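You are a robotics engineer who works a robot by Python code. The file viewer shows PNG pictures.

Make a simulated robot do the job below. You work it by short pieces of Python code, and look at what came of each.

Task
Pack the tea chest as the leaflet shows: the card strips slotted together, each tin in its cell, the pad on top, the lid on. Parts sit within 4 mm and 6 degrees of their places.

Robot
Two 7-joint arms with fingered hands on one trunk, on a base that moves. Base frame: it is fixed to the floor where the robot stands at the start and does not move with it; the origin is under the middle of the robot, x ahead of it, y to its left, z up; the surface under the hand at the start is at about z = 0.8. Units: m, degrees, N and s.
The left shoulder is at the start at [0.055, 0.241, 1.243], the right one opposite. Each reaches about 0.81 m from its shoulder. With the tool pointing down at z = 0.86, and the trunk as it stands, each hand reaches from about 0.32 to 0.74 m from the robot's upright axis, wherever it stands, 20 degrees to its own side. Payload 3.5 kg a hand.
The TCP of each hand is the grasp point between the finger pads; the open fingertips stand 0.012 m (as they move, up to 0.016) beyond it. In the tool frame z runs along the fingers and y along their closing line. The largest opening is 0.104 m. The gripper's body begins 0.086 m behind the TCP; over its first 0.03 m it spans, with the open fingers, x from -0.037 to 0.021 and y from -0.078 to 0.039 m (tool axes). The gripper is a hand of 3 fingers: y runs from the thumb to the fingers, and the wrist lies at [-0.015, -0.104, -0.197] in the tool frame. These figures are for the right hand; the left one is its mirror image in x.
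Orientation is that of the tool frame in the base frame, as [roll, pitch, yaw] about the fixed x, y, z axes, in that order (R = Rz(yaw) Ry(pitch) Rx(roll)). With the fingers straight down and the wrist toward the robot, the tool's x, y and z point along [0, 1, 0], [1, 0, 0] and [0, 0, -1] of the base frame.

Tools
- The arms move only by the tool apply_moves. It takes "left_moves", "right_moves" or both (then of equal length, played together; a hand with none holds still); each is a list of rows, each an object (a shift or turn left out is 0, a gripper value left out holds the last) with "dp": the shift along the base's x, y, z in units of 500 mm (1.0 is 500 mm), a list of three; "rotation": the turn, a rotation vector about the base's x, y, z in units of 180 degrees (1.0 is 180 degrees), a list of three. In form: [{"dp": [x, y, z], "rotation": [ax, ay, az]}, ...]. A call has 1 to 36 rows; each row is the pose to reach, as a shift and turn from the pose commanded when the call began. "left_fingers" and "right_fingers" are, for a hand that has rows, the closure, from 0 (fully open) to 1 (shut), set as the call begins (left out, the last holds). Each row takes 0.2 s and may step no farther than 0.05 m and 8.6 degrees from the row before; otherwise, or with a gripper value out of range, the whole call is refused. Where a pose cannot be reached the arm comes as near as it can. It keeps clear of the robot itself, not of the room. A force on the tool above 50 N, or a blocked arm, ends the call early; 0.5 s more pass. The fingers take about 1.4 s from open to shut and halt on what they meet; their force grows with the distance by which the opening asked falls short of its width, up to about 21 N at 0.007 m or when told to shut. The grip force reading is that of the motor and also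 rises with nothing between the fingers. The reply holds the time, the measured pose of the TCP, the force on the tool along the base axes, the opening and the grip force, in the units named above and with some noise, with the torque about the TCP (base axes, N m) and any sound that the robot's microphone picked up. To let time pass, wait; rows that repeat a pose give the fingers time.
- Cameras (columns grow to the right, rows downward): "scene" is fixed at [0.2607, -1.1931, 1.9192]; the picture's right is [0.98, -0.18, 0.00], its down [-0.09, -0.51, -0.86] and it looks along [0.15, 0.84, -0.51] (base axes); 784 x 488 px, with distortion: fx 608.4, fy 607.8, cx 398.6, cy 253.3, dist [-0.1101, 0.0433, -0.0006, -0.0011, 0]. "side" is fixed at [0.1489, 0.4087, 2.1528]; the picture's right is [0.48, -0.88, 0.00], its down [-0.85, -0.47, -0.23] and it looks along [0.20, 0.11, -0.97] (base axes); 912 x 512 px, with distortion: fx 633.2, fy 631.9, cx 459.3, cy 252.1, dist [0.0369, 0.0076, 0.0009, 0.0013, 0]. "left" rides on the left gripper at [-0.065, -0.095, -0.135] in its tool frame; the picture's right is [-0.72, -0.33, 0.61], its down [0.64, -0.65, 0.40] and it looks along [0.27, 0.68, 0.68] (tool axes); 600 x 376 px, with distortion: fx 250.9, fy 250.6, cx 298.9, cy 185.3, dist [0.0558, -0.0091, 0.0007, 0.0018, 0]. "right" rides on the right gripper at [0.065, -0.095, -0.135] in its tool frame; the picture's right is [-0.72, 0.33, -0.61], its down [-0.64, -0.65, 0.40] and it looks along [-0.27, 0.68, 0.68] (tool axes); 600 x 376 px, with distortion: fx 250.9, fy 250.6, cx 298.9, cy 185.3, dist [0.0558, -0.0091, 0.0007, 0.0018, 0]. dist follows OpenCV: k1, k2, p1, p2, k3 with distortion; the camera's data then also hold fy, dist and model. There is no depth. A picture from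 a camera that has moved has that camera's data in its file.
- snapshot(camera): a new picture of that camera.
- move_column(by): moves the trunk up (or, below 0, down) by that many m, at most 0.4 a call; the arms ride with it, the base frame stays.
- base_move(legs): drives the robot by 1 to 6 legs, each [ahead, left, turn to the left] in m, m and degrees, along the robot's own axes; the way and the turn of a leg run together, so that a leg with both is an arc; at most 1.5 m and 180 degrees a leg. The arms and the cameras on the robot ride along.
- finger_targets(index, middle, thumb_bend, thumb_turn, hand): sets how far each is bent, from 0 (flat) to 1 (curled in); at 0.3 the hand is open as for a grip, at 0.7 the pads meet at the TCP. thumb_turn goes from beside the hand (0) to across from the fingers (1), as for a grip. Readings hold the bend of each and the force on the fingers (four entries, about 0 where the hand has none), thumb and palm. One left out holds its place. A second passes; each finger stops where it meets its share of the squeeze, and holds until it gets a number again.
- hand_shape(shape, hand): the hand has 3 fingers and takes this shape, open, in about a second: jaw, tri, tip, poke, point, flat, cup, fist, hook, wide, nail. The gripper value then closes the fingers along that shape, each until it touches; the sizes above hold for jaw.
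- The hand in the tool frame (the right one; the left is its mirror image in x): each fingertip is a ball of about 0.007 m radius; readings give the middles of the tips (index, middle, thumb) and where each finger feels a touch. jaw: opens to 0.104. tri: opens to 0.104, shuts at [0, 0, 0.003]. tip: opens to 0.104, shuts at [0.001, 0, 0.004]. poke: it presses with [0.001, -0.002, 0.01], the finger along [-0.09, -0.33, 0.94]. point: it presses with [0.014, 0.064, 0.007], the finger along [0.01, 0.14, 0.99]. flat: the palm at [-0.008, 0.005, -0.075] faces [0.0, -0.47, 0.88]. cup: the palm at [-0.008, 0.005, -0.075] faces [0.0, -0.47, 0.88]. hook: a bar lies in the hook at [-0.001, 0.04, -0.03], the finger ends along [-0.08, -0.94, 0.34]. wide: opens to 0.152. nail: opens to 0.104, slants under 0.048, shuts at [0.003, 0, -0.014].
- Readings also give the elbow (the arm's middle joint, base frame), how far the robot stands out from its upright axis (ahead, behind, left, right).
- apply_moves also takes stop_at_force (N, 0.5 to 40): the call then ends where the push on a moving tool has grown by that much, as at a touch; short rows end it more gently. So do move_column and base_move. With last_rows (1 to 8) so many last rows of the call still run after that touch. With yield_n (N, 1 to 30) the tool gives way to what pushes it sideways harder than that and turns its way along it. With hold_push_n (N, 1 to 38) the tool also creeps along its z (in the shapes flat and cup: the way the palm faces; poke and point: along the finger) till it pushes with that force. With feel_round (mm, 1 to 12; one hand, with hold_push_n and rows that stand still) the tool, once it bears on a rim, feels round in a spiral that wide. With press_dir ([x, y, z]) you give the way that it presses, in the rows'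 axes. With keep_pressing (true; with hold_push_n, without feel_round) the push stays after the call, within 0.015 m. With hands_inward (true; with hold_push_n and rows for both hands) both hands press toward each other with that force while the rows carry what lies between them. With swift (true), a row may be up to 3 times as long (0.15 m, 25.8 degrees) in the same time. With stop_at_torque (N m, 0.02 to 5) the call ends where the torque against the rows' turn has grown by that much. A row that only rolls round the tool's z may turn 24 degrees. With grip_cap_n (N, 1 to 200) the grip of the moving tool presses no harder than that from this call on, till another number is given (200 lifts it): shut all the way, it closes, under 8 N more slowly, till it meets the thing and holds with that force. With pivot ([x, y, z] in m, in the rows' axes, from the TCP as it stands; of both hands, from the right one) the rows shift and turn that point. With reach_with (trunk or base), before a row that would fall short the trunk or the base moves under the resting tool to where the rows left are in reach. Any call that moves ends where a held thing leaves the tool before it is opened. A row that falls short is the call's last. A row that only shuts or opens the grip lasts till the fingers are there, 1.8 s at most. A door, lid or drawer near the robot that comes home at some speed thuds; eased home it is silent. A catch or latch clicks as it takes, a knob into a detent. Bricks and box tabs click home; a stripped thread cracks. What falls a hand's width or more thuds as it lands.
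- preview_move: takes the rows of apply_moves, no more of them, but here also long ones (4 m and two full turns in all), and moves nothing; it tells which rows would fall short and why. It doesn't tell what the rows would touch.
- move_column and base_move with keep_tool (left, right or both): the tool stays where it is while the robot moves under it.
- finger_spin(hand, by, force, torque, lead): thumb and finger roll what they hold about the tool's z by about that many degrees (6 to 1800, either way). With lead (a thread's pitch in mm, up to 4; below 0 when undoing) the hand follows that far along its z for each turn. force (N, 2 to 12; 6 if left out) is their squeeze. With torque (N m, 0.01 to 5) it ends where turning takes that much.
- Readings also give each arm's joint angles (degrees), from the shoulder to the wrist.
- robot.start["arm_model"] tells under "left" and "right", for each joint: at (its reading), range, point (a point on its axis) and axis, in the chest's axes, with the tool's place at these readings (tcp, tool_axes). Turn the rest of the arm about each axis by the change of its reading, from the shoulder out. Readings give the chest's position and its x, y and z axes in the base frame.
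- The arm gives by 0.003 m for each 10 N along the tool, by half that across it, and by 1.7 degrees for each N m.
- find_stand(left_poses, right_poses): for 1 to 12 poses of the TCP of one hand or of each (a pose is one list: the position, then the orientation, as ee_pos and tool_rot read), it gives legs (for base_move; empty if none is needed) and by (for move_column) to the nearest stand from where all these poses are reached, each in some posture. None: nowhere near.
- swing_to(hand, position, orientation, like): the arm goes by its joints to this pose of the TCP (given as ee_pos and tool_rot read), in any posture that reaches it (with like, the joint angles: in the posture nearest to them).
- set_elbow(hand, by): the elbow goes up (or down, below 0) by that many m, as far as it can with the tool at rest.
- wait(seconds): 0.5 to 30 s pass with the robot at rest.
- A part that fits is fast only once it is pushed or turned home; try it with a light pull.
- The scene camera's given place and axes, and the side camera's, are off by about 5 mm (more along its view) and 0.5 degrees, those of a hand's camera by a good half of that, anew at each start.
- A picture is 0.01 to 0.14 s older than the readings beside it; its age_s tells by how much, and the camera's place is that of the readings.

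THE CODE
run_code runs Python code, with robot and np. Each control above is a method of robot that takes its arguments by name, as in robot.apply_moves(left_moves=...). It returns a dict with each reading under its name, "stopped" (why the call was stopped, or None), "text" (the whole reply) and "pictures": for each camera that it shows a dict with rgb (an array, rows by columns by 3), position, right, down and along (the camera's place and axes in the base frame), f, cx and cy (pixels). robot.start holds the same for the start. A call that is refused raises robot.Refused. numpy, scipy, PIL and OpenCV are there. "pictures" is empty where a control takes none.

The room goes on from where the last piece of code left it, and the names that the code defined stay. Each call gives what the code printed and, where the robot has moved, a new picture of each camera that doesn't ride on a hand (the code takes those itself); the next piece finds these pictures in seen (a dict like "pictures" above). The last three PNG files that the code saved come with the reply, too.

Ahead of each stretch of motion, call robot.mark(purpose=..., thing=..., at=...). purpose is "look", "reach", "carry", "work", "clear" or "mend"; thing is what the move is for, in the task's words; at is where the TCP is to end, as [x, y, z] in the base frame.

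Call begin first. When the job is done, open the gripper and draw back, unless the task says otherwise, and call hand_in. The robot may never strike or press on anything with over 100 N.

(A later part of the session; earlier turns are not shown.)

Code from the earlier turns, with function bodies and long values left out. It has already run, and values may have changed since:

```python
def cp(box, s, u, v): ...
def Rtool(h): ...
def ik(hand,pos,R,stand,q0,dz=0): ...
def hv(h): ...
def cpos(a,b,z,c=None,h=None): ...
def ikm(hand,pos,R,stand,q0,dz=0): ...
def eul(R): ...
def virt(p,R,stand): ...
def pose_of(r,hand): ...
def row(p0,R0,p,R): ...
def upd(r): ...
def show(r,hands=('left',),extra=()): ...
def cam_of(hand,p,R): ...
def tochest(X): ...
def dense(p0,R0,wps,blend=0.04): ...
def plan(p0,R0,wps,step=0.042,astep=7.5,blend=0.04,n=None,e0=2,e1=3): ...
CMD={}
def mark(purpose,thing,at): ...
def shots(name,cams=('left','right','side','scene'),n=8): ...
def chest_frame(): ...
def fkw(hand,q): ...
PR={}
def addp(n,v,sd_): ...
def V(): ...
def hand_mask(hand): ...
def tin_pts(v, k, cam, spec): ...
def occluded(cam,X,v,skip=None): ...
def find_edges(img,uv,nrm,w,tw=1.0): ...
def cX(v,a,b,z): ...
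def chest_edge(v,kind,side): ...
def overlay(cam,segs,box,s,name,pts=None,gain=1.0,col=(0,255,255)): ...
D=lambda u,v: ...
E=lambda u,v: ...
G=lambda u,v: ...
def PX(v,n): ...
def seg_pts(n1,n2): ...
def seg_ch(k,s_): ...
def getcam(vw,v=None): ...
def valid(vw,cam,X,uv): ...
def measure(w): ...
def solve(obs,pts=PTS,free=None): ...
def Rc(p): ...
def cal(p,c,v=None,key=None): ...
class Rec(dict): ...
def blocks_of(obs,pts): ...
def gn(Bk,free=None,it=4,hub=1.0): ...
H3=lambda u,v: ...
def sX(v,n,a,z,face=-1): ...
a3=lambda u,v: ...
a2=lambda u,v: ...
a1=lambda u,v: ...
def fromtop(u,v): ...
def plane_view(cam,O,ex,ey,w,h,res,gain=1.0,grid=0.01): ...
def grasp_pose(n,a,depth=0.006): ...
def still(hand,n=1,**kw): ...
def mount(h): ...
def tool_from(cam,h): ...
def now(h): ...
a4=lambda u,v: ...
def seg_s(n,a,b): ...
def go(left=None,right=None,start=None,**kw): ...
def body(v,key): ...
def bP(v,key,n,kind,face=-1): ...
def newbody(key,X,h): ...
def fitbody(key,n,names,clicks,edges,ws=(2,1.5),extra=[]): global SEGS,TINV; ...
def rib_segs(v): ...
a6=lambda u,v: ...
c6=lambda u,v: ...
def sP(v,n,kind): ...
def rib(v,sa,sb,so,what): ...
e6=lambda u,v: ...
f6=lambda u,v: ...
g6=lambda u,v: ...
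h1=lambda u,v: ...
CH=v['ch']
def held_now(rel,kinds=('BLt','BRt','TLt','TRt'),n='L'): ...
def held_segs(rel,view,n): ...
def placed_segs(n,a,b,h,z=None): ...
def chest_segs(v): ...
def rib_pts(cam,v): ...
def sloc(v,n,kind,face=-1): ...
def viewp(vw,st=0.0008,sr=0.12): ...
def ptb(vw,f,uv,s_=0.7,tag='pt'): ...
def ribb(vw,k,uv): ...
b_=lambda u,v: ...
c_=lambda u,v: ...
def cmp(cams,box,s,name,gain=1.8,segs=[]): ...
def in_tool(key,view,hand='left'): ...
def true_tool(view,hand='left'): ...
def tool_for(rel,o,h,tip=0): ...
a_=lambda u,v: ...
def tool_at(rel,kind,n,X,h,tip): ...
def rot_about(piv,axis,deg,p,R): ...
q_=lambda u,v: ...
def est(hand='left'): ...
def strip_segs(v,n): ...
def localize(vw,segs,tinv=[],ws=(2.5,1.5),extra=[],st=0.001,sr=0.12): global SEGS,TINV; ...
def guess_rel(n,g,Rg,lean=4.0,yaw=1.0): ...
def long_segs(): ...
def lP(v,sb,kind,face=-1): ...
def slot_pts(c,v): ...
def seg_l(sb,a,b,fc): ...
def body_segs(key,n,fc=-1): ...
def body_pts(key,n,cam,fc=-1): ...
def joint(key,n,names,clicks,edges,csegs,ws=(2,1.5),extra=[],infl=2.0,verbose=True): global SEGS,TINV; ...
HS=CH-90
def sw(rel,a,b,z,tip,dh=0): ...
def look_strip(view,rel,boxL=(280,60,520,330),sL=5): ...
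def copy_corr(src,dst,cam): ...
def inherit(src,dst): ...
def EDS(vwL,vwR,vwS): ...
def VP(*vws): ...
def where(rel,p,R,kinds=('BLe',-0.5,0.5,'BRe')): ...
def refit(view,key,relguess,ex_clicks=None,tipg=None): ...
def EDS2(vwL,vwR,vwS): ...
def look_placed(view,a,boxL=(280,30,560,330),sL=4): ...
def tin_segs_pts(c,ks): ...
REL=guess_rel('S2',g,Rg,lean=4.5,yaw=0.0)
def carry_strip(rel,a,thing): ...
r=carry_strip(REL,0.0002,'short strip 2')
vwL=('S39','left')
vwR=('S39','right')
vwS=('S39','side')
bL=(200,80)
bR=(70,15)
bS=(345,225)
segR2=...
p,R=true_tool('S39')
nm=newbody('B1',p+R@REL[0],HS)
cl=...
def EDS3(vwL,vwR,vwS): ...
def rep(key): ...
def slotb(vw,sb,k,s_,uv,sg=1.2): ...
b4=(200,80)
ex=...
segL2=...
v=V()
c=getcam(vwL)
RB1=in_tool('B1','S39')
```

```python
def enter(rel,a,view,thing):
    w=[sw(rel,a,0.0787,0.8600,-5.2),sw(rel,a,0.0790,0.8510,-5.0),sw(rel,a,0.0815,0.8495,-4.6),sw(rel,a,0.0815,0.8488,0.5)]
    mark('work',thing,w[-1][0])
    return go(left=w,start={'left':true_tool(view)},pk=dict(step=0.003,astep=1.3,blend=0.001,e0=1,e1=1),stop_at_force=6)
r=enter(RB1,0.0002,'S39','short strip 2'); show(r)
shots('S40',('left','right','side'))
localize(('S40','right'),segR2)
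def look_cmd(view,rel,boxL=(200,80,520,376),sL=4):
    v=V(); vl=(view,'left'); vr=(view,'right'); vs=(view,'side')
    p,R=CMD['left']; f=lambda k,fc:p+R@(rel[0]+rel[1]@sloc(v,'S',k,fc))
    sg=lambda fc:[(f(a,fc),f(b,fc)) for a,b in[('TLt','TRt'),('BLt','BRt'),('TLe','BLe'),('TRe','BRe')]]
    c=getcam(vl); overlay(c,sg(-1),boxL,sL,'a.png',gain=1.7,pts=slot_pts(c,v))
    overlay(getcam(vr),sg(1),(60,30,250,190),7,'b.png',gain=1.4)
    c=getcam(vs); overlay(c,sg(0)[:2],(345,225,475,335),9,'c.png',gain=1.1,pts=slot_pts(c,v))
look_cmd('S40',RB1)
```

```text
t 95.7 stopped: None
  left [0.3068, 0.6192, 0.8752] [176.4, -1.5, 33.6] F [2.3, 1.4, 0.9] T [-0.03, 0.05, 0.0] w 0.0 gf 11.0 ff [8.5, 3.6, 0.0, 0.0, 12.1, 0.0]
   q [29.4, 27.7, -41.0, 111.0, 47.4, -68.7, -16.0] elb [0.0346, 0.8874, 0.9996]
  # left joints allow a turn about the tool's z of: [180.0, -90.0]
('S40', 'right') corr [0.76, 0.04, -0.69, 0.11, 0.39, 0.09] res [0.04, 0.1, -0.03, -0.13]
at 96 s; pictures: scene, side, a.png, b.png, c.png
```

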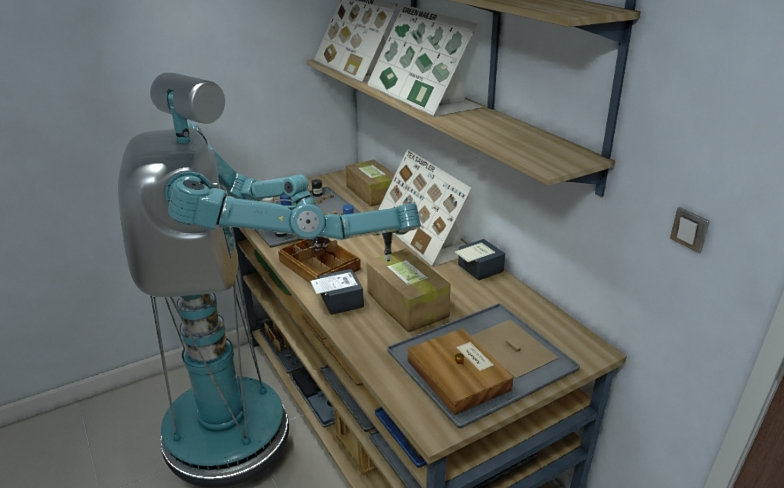

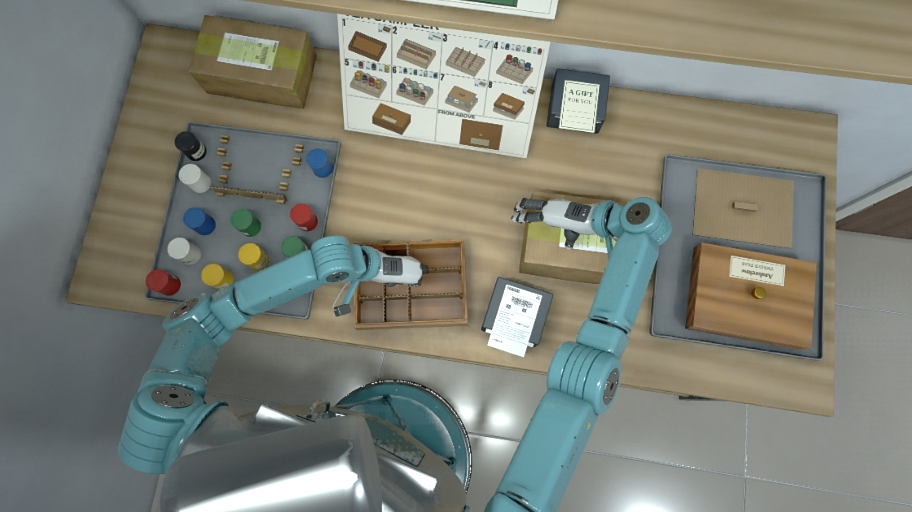

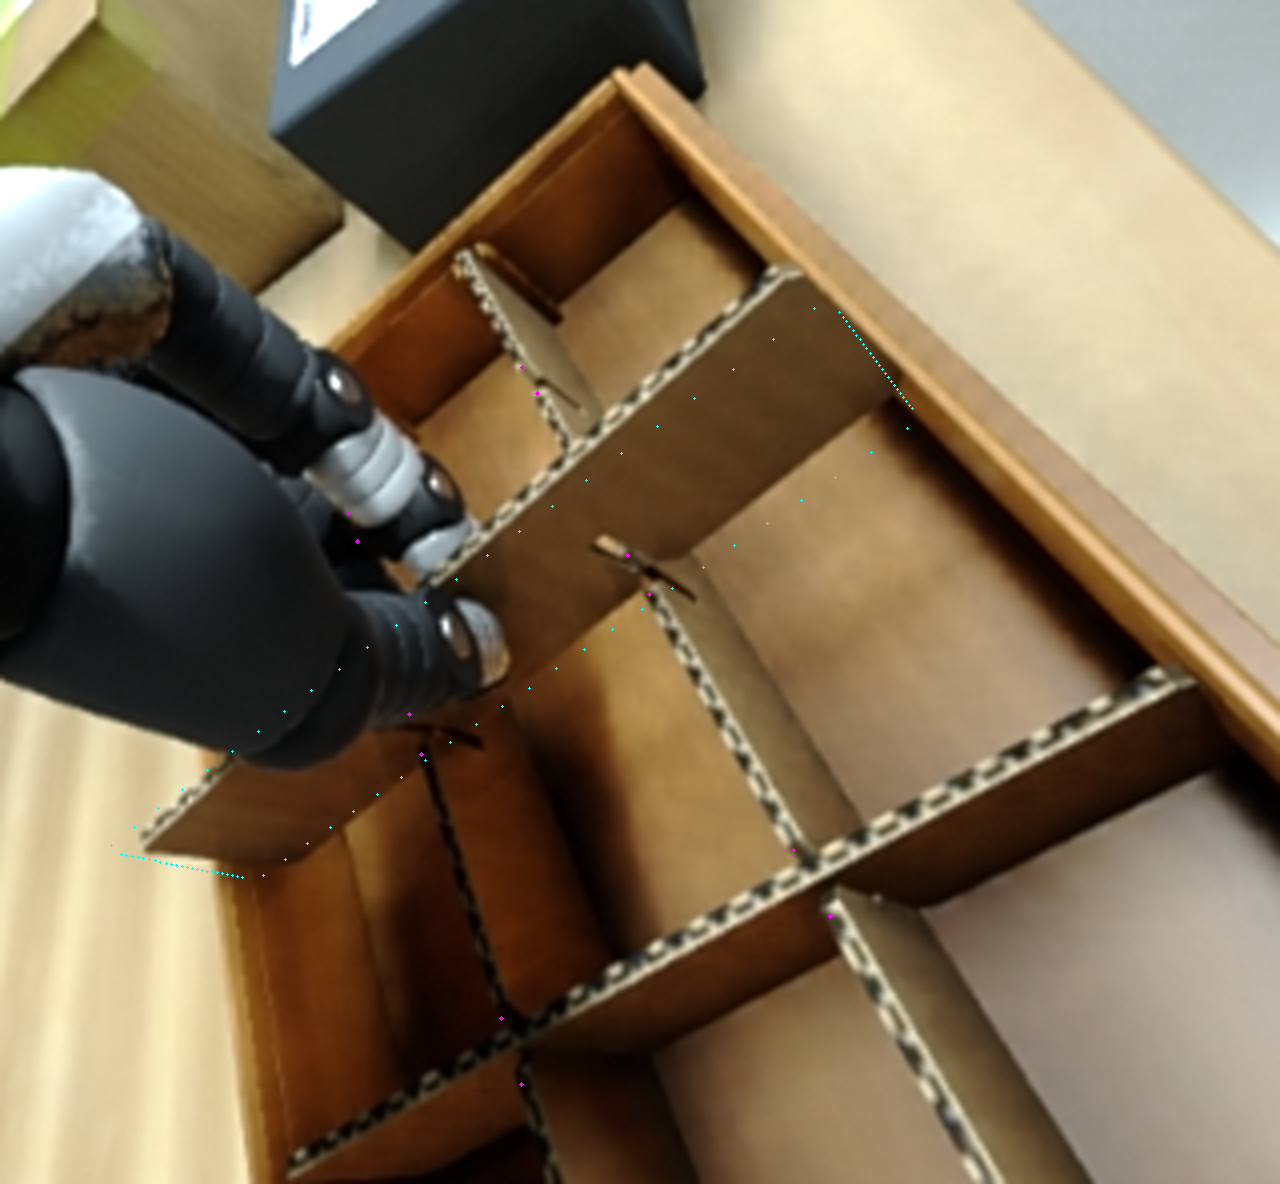

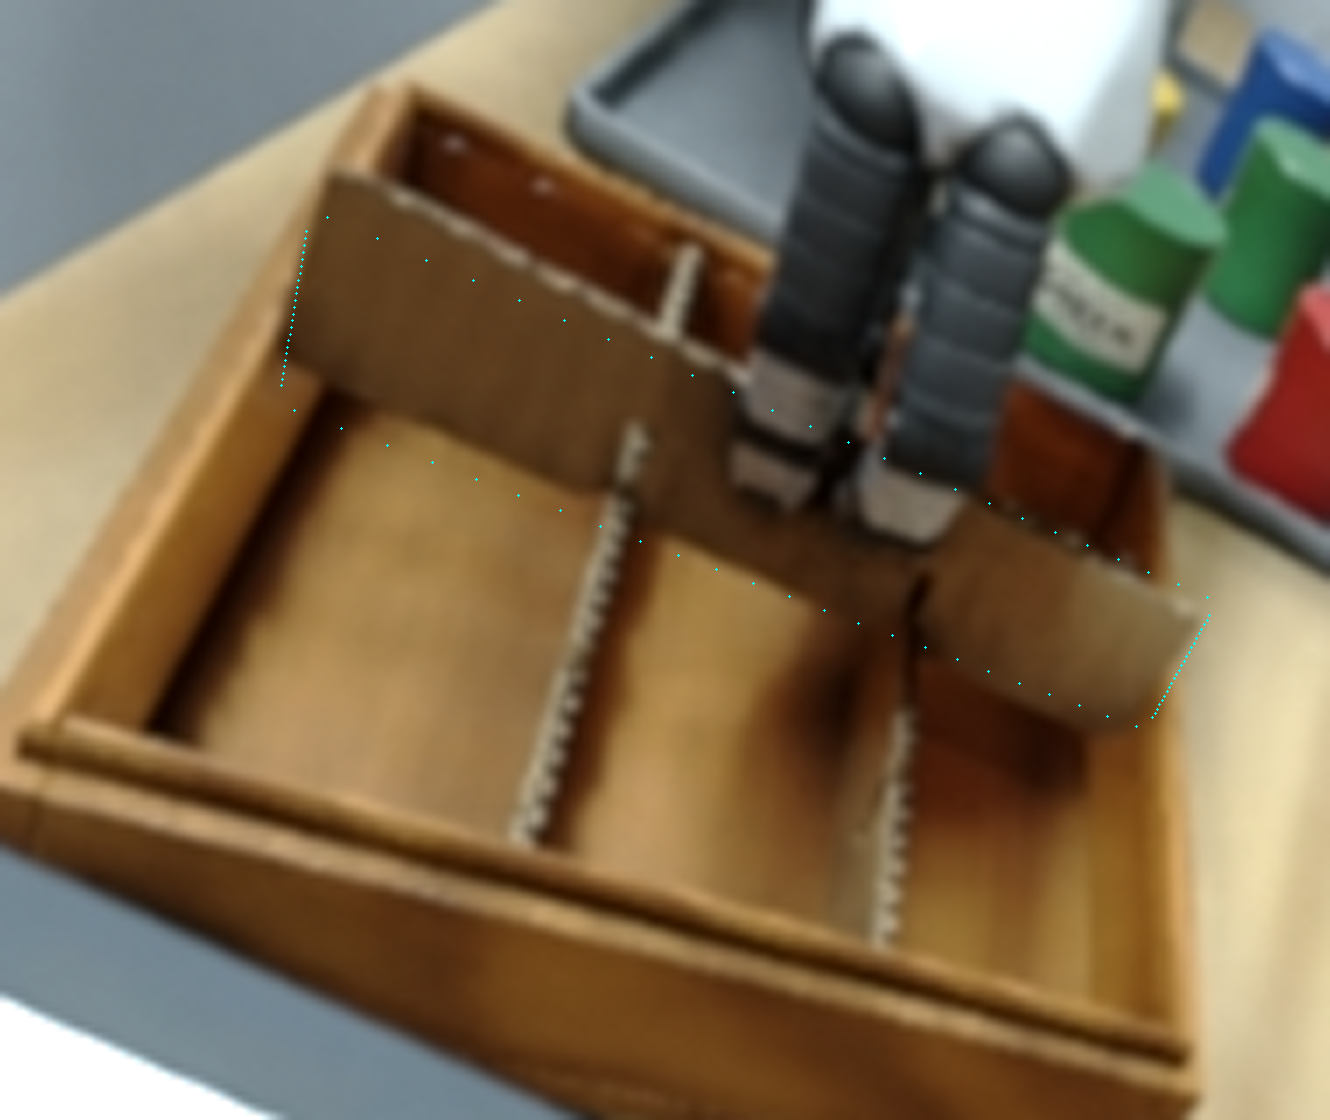

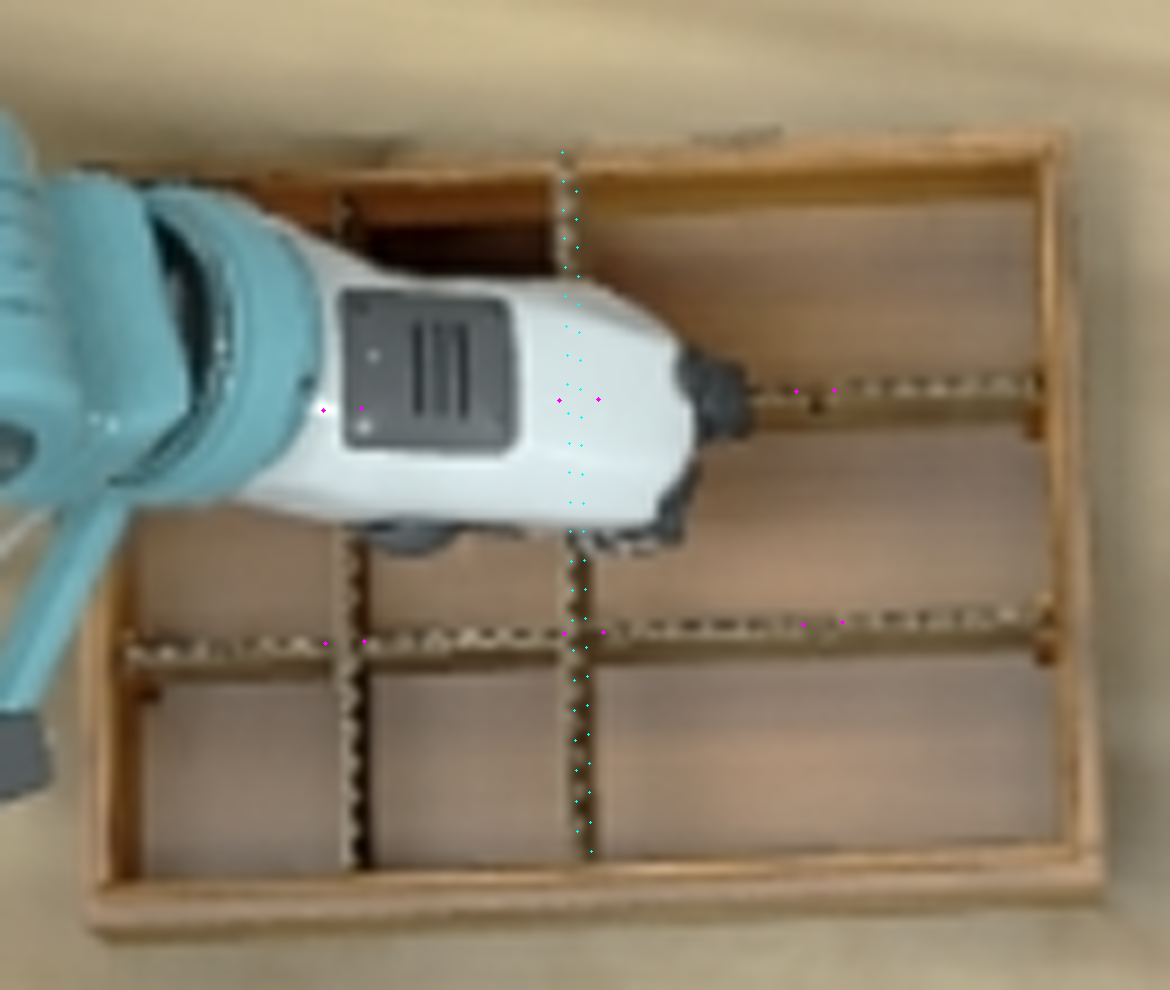

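```python
vwL=('S40','left'); vwR=('S40','right'); vwS=('S40','side')
ex=[slotb(vwL,-1,0,-1,cp(b4,4,655,590)),slotb(vwL,-1,1,-1,cp(b4,4,541,391)),slotb(vwL,-1,-1,-1,cp(b4,4,836,905),1.5),ribb(vwL,(1,-1,-1,'ri'),cp(b4,4,484,249))]
segL3=[(seg_ch('fl','R'),0.03,0.28),(seg_ch('fl','R'),0.38,0.55),(seg_ch('ot','F'),0.25,0.98),(seg_ch('fl','B'),0.33,0.48),(seg_l(1,'BLt','BRt',-1),0.3,0.48)]
localize(vwL,segL3,extra=ex)
p,R=true_tool('S40'); nm=newbody('B2',p+R@RB1[0],HS); PR['B2Ry'][0]=-3
bR=(60,30)
cl=[(vwL,'TRe',cp(b4,4,805,278),1.2),(vwL,0.5,cp(b4,4,600,540),0.9),(vwL,(0.5,1),cp(b4,4,688,555),1.2),(vwL,'TLe',cp(b4,4,146,850),1.2),(vwL,'BLt',cp(b4,4,272,866),1.5),
    (vwR,0.5,cp(bR,7,641,422),0.8,1),(vwR,-0.5,cp(bR,7,927,575),0.8,1),(vwR,'BLt',cp(bR,7,1120,737),1.0,1),(vwR,'TRt',cp(bR,7,343,178),1.0,1)]
eds=[(vwL,'BLt','BRt',0.02,0.2,-1),(vwL,'BLt','BRt',0.45,0.6,-1),(vwL,'BLt','BRt',0.72,0.95,-1),(vwL,'TLe','BLe',0.1,0.6,-1),(vwL,'TLt','TRt',0.6,0.97,-1),
    (vwR,'BLt','BRt',0.03,0.28,1),(vwR,'BLt','BRt',0.45,0.6,1),(vwR,'BLt','BRt',0.72,0.9,1),(vwR,'TRe','BRe',0.05,0.7,1),(vwR,'TLe','BLe',0.05,0.5,1),(vwS,'BLt','BRt',0.62,0.93,1)]
joint('B2','S',nm+VP(vwL,vwR),cl,eds,[(vwL,)+s for s in segL3]+[(vwR,)+s for s in segR2],extra=ex)
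v=V(); rep('B2')
c=getcam(vwL); overlay(c,body_segs('B2','S')+chest_segs(v),(220,80,480,330),5,'a.png',gain=1.8,pts=body_pts('B2','S',c)+slot_pts(c,v)+rib_pts(c,v))
c=getcam(vwR); overlay(c,body_segs('B2','S',1)+chest_segs(v),(80,40,250,160),8,'b.png',gain=1.4,pts=body_pts('B2','S',c,1))
RB2=in_tool('B2','S40'); print(RB2); print(tochest(true_tool('S40')[0]),eul(true_tool('S40')[1]),tochest(CMD['left'][0]),eul(CMD['left'][1]))
```

```text
('S40', 'left') corr [-0.32, 0.01, 1.03, 0.05, 0.23, 0.11] res [-0.04, -0.02, 0.09]
  click (('S40', 'left'), 'TRe') [ 2.2 -0.1]
  click (('S40', 'left'), (0.5, 1)) [-1.6  0.7]
  click (('S40', 'left'), 'BLt') [ 3.8 -0.7]
  click (('S40', 'right'), 0.5) [0.3 1.7]
  edges [('l', -0.25), ('l', 0.22), ('l', 0.08), ('l', -0.43), ('r', 0.32), ('r', -0.23), ('r', -0.13), ('r', 0.35), ('r', -0.43), ('s', 0.1), ('l', -0.09), ('l', -0.02), ('l', 0.19), ('r', -0.02), ('r', 0.17), ('r', -0.18), ('r', -0.06)]
   B2X 0.3057±0.0003; B2Y 0.6188±0.0003; B2Z 0.8454±0.0004; B2H -58.7862±0.2199; B2Rx 1.2878±0.4590; B2Ry -4.8597±0.2972; S40left_tx -0.0005±0.0005; S40left_ty 0.0010±0.0004; S40left_tz -0.0001±0.0005; S40left_rx -0.0401±0.0987; S40left_ry 0.0358±0.1034; S40left_rz 0.0596±0.1089; S40right_tx 0.0011±0.0007; S40right_ty -0.0006±0.0006; S40right_tz -0.0000±0.0007; S40right_rx 0.0449±0.1003; S40right_ry 0.1071±0.0897; S40right_rz 0.0438±0.1076
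[[ 0.0009  0.0786  0.8427]
 [ 0.0003 -0.0818  0.8563]
 [ 0.0001  0.0794  0.8784]
 [-0.0005 -0.0765  0.8916]
 [ 0.0003  0.0272  0.8629]
 [ 0.0001 -0.0277  0.8676]]
(array([-0.0035, -0.0017,  0.0298]), array([[-0.9929, -0.0416,  0.1113],
       [-0.037 ,  0.9984,  0.0424],
       [-0.1129,  0.0379, -0.9929]]))
[0.0005 0.0007 0.8754] [176.47469969553825, -1.4825564333988073, 33.684687300241904] [-0.0003  0.0006  0.8746] [176.5416776074494, -1.5480329902363852, 33.346643511393125]
at 96 s; pictures: a.png, b.png
```

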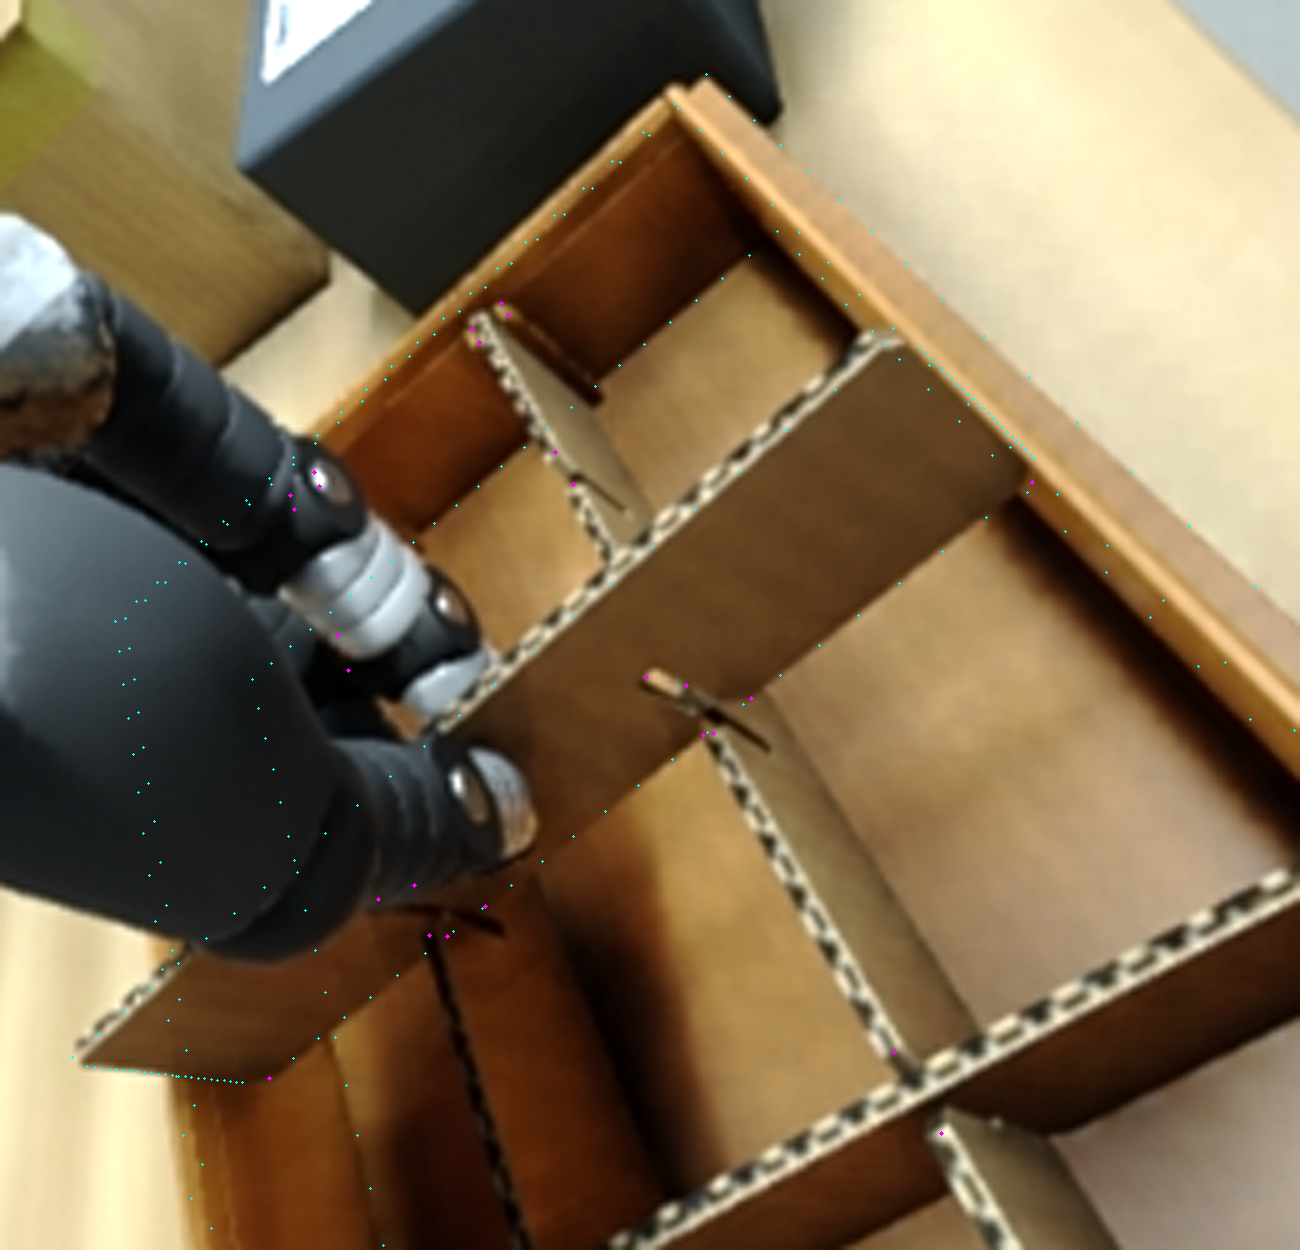

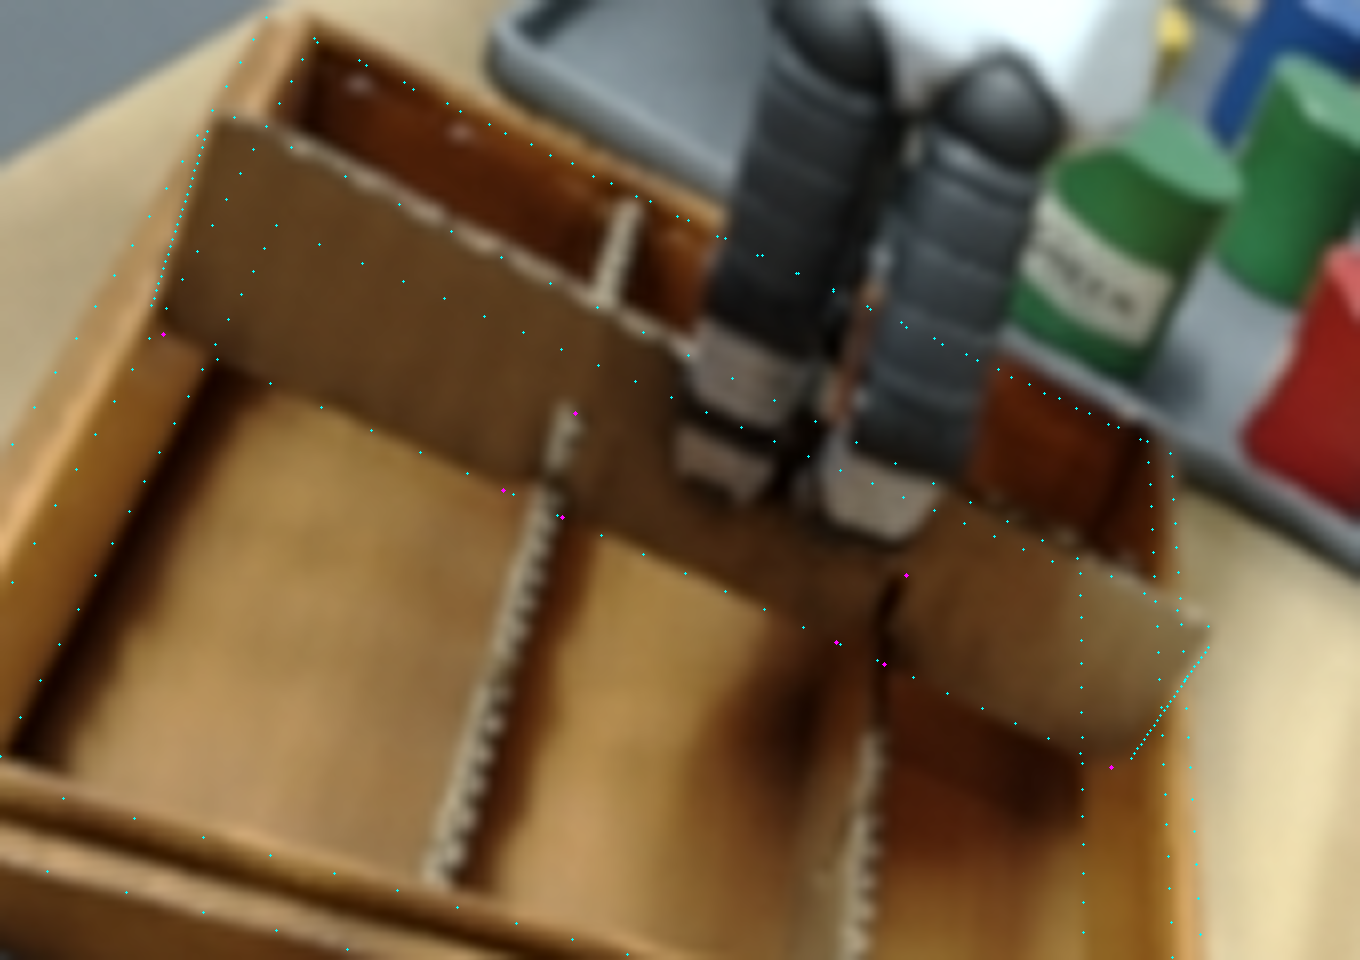

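```python
p,R=true_tool('S40')
bb=hv(CH)
w=[(p+bb*0.0024+[0,0,-0.0002],R),(p+bb*0.0023+[0,0,-0.002],R),(p+bb*0.0016+[0,0,-0.0052],R)]
mark('work','short strip 2',w[-1][0])
r=go(left=w,start={'left':(p,R)},pk=dict(step=0.0016,astep=1.3,blend=0.0003,e0=0,e1=0),stop_at_force=8); show(r)
shots('S41',('left','right','side'))
localize(('S41','right'),segR2)
look_cmd('S41',RB1)
```

```text
t 97.0 stopped: None
  left [0.3065, 0.6197, 0.8707] [176.4, -1.4, 33.6] F [-1.4, -0.8, 0.7] T [0.02, 0.02, 0.03] w 0.0 gf 12.0 ff [8.0, 4.2, 0.0, 0.0, 12.1, 0.0]
   q [29.2, 27.7, -41.2, 110.0, 47.6, -67.9, -16.9] elb [0.0346, 0.8874, 0.9996]
  # left joints allow a turn about the tool's z of: [180.0, -90.0]
('S41', 'right') corr [0.48, 0.03, -0.83, 0.1, 0.72, 0.07] res [-0.04, -0.01, -0.03, 0.06]
at 97 s; pictures: scene, side, a.png, b.png, c.png
```

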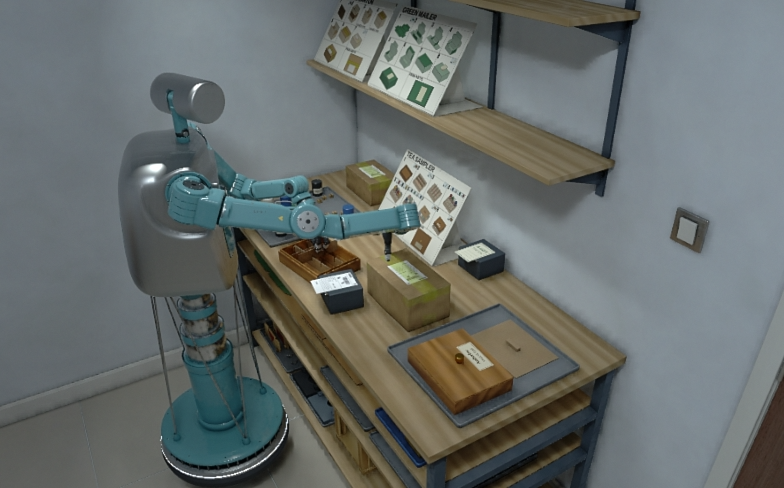

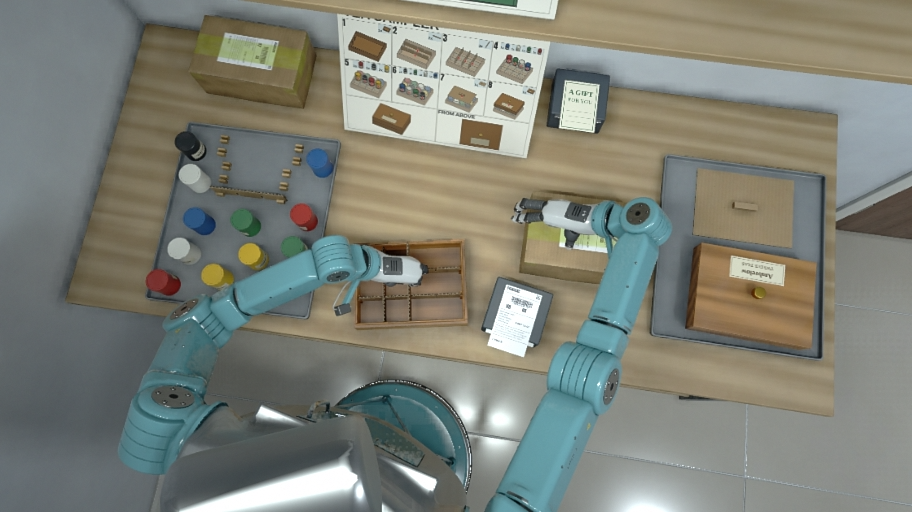

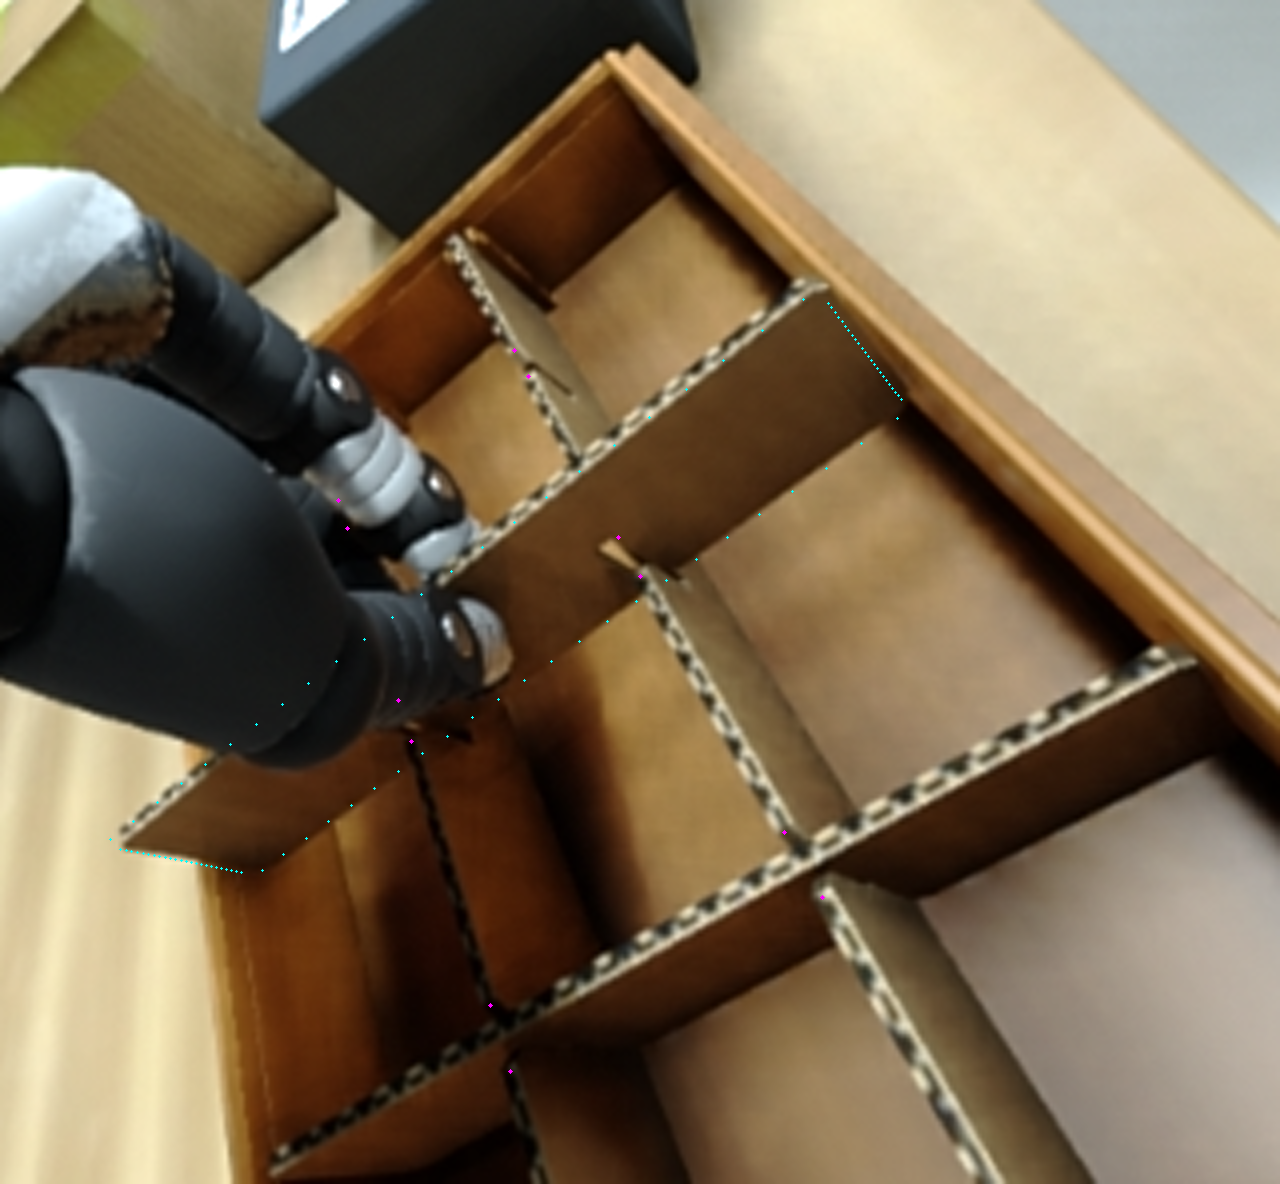

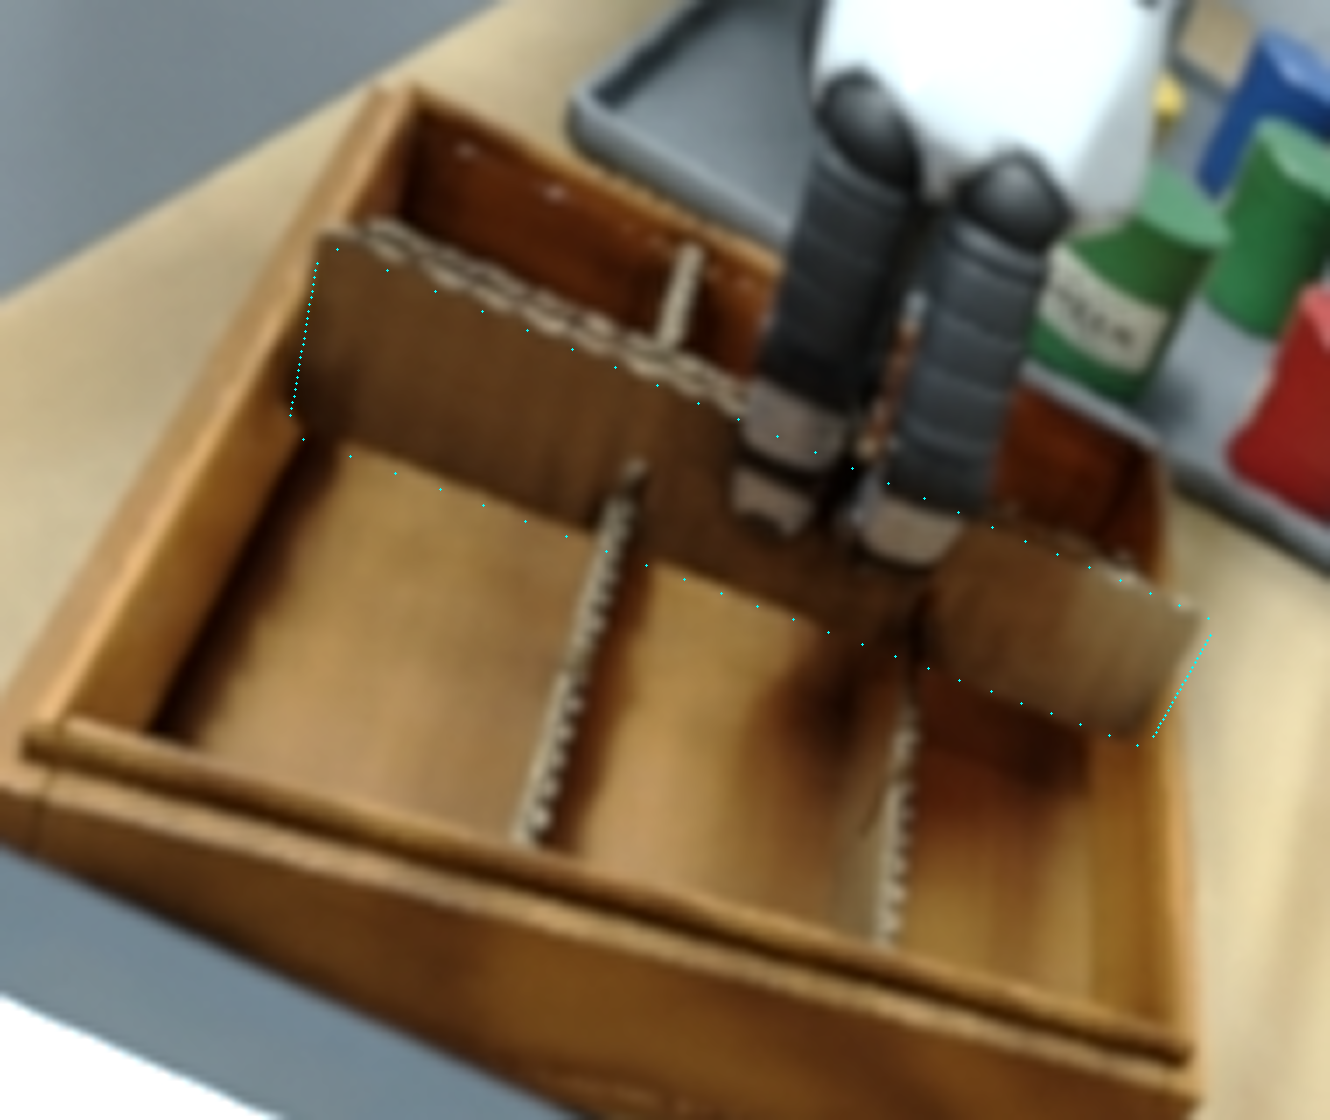

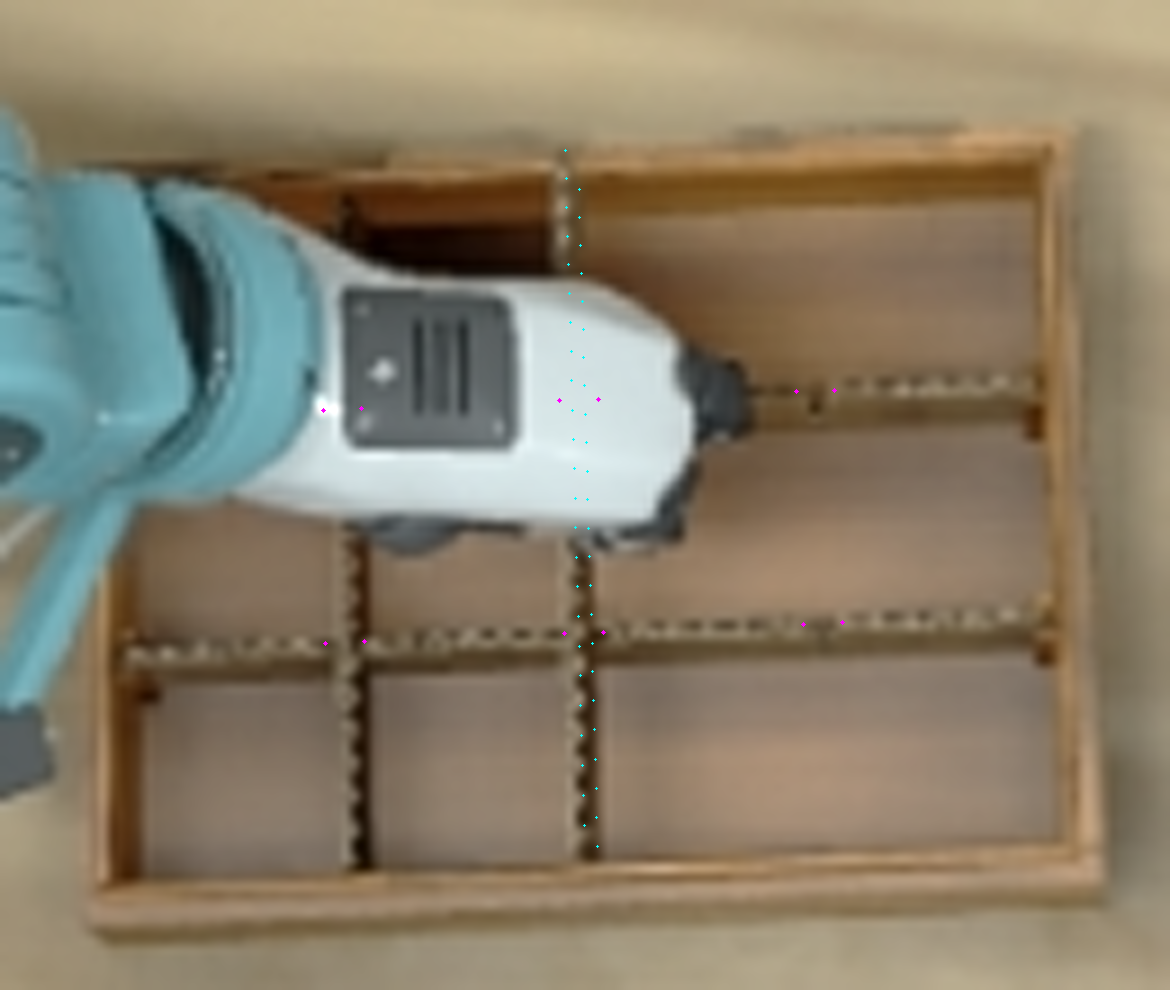

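```python
p,R=CMD['left']
w=[(p-bb*0.0011+[0,0,-0.003],R),(np.r_[(p-bb*0.0015)[:2],0.8423-0.003],R)]
mark('work','short strip 2',w[-1][0])
r=go(left=w,start={'left':(p,R)},pk=dict(step=0.0045,astep=1.3,blend=0.001,e0=1,e1=1),stop_at_force=12); show(r)
shots('S42',('left','right','side'))
localize(('S42','right'),segR2)
look_placed('S42',0.0002,boxL=(200,80,520,376))
```

```text
t 99.0 stopped: None
  left [0.3071, 0.6194, 0.8428] [176.2, -1.5, 33.6] F [0.3, 0.5, 8.2] T [0.0, -0.03, 0.01] w 0.0 gf 11.6 ff [8.6, 5.1, 0.0, 0.0, 13.3, 0.0]
   q [27.0, 27.2, -42.3, 106.6, 46.3, -63.4, -19.4] elb [0.0253, 0.8858, 0.9934]
  # left joints allow a turn about the tool's z of: [180.0, -80.0]
('S42', 'right') corr [0.52, 0.04, -0.96, 0.08, 0.92, 0.05] res [-0.06, -0.14, -0.04, 0.2]
at 99 s; pictures: scene, side, a.png, b.png, c.png
```

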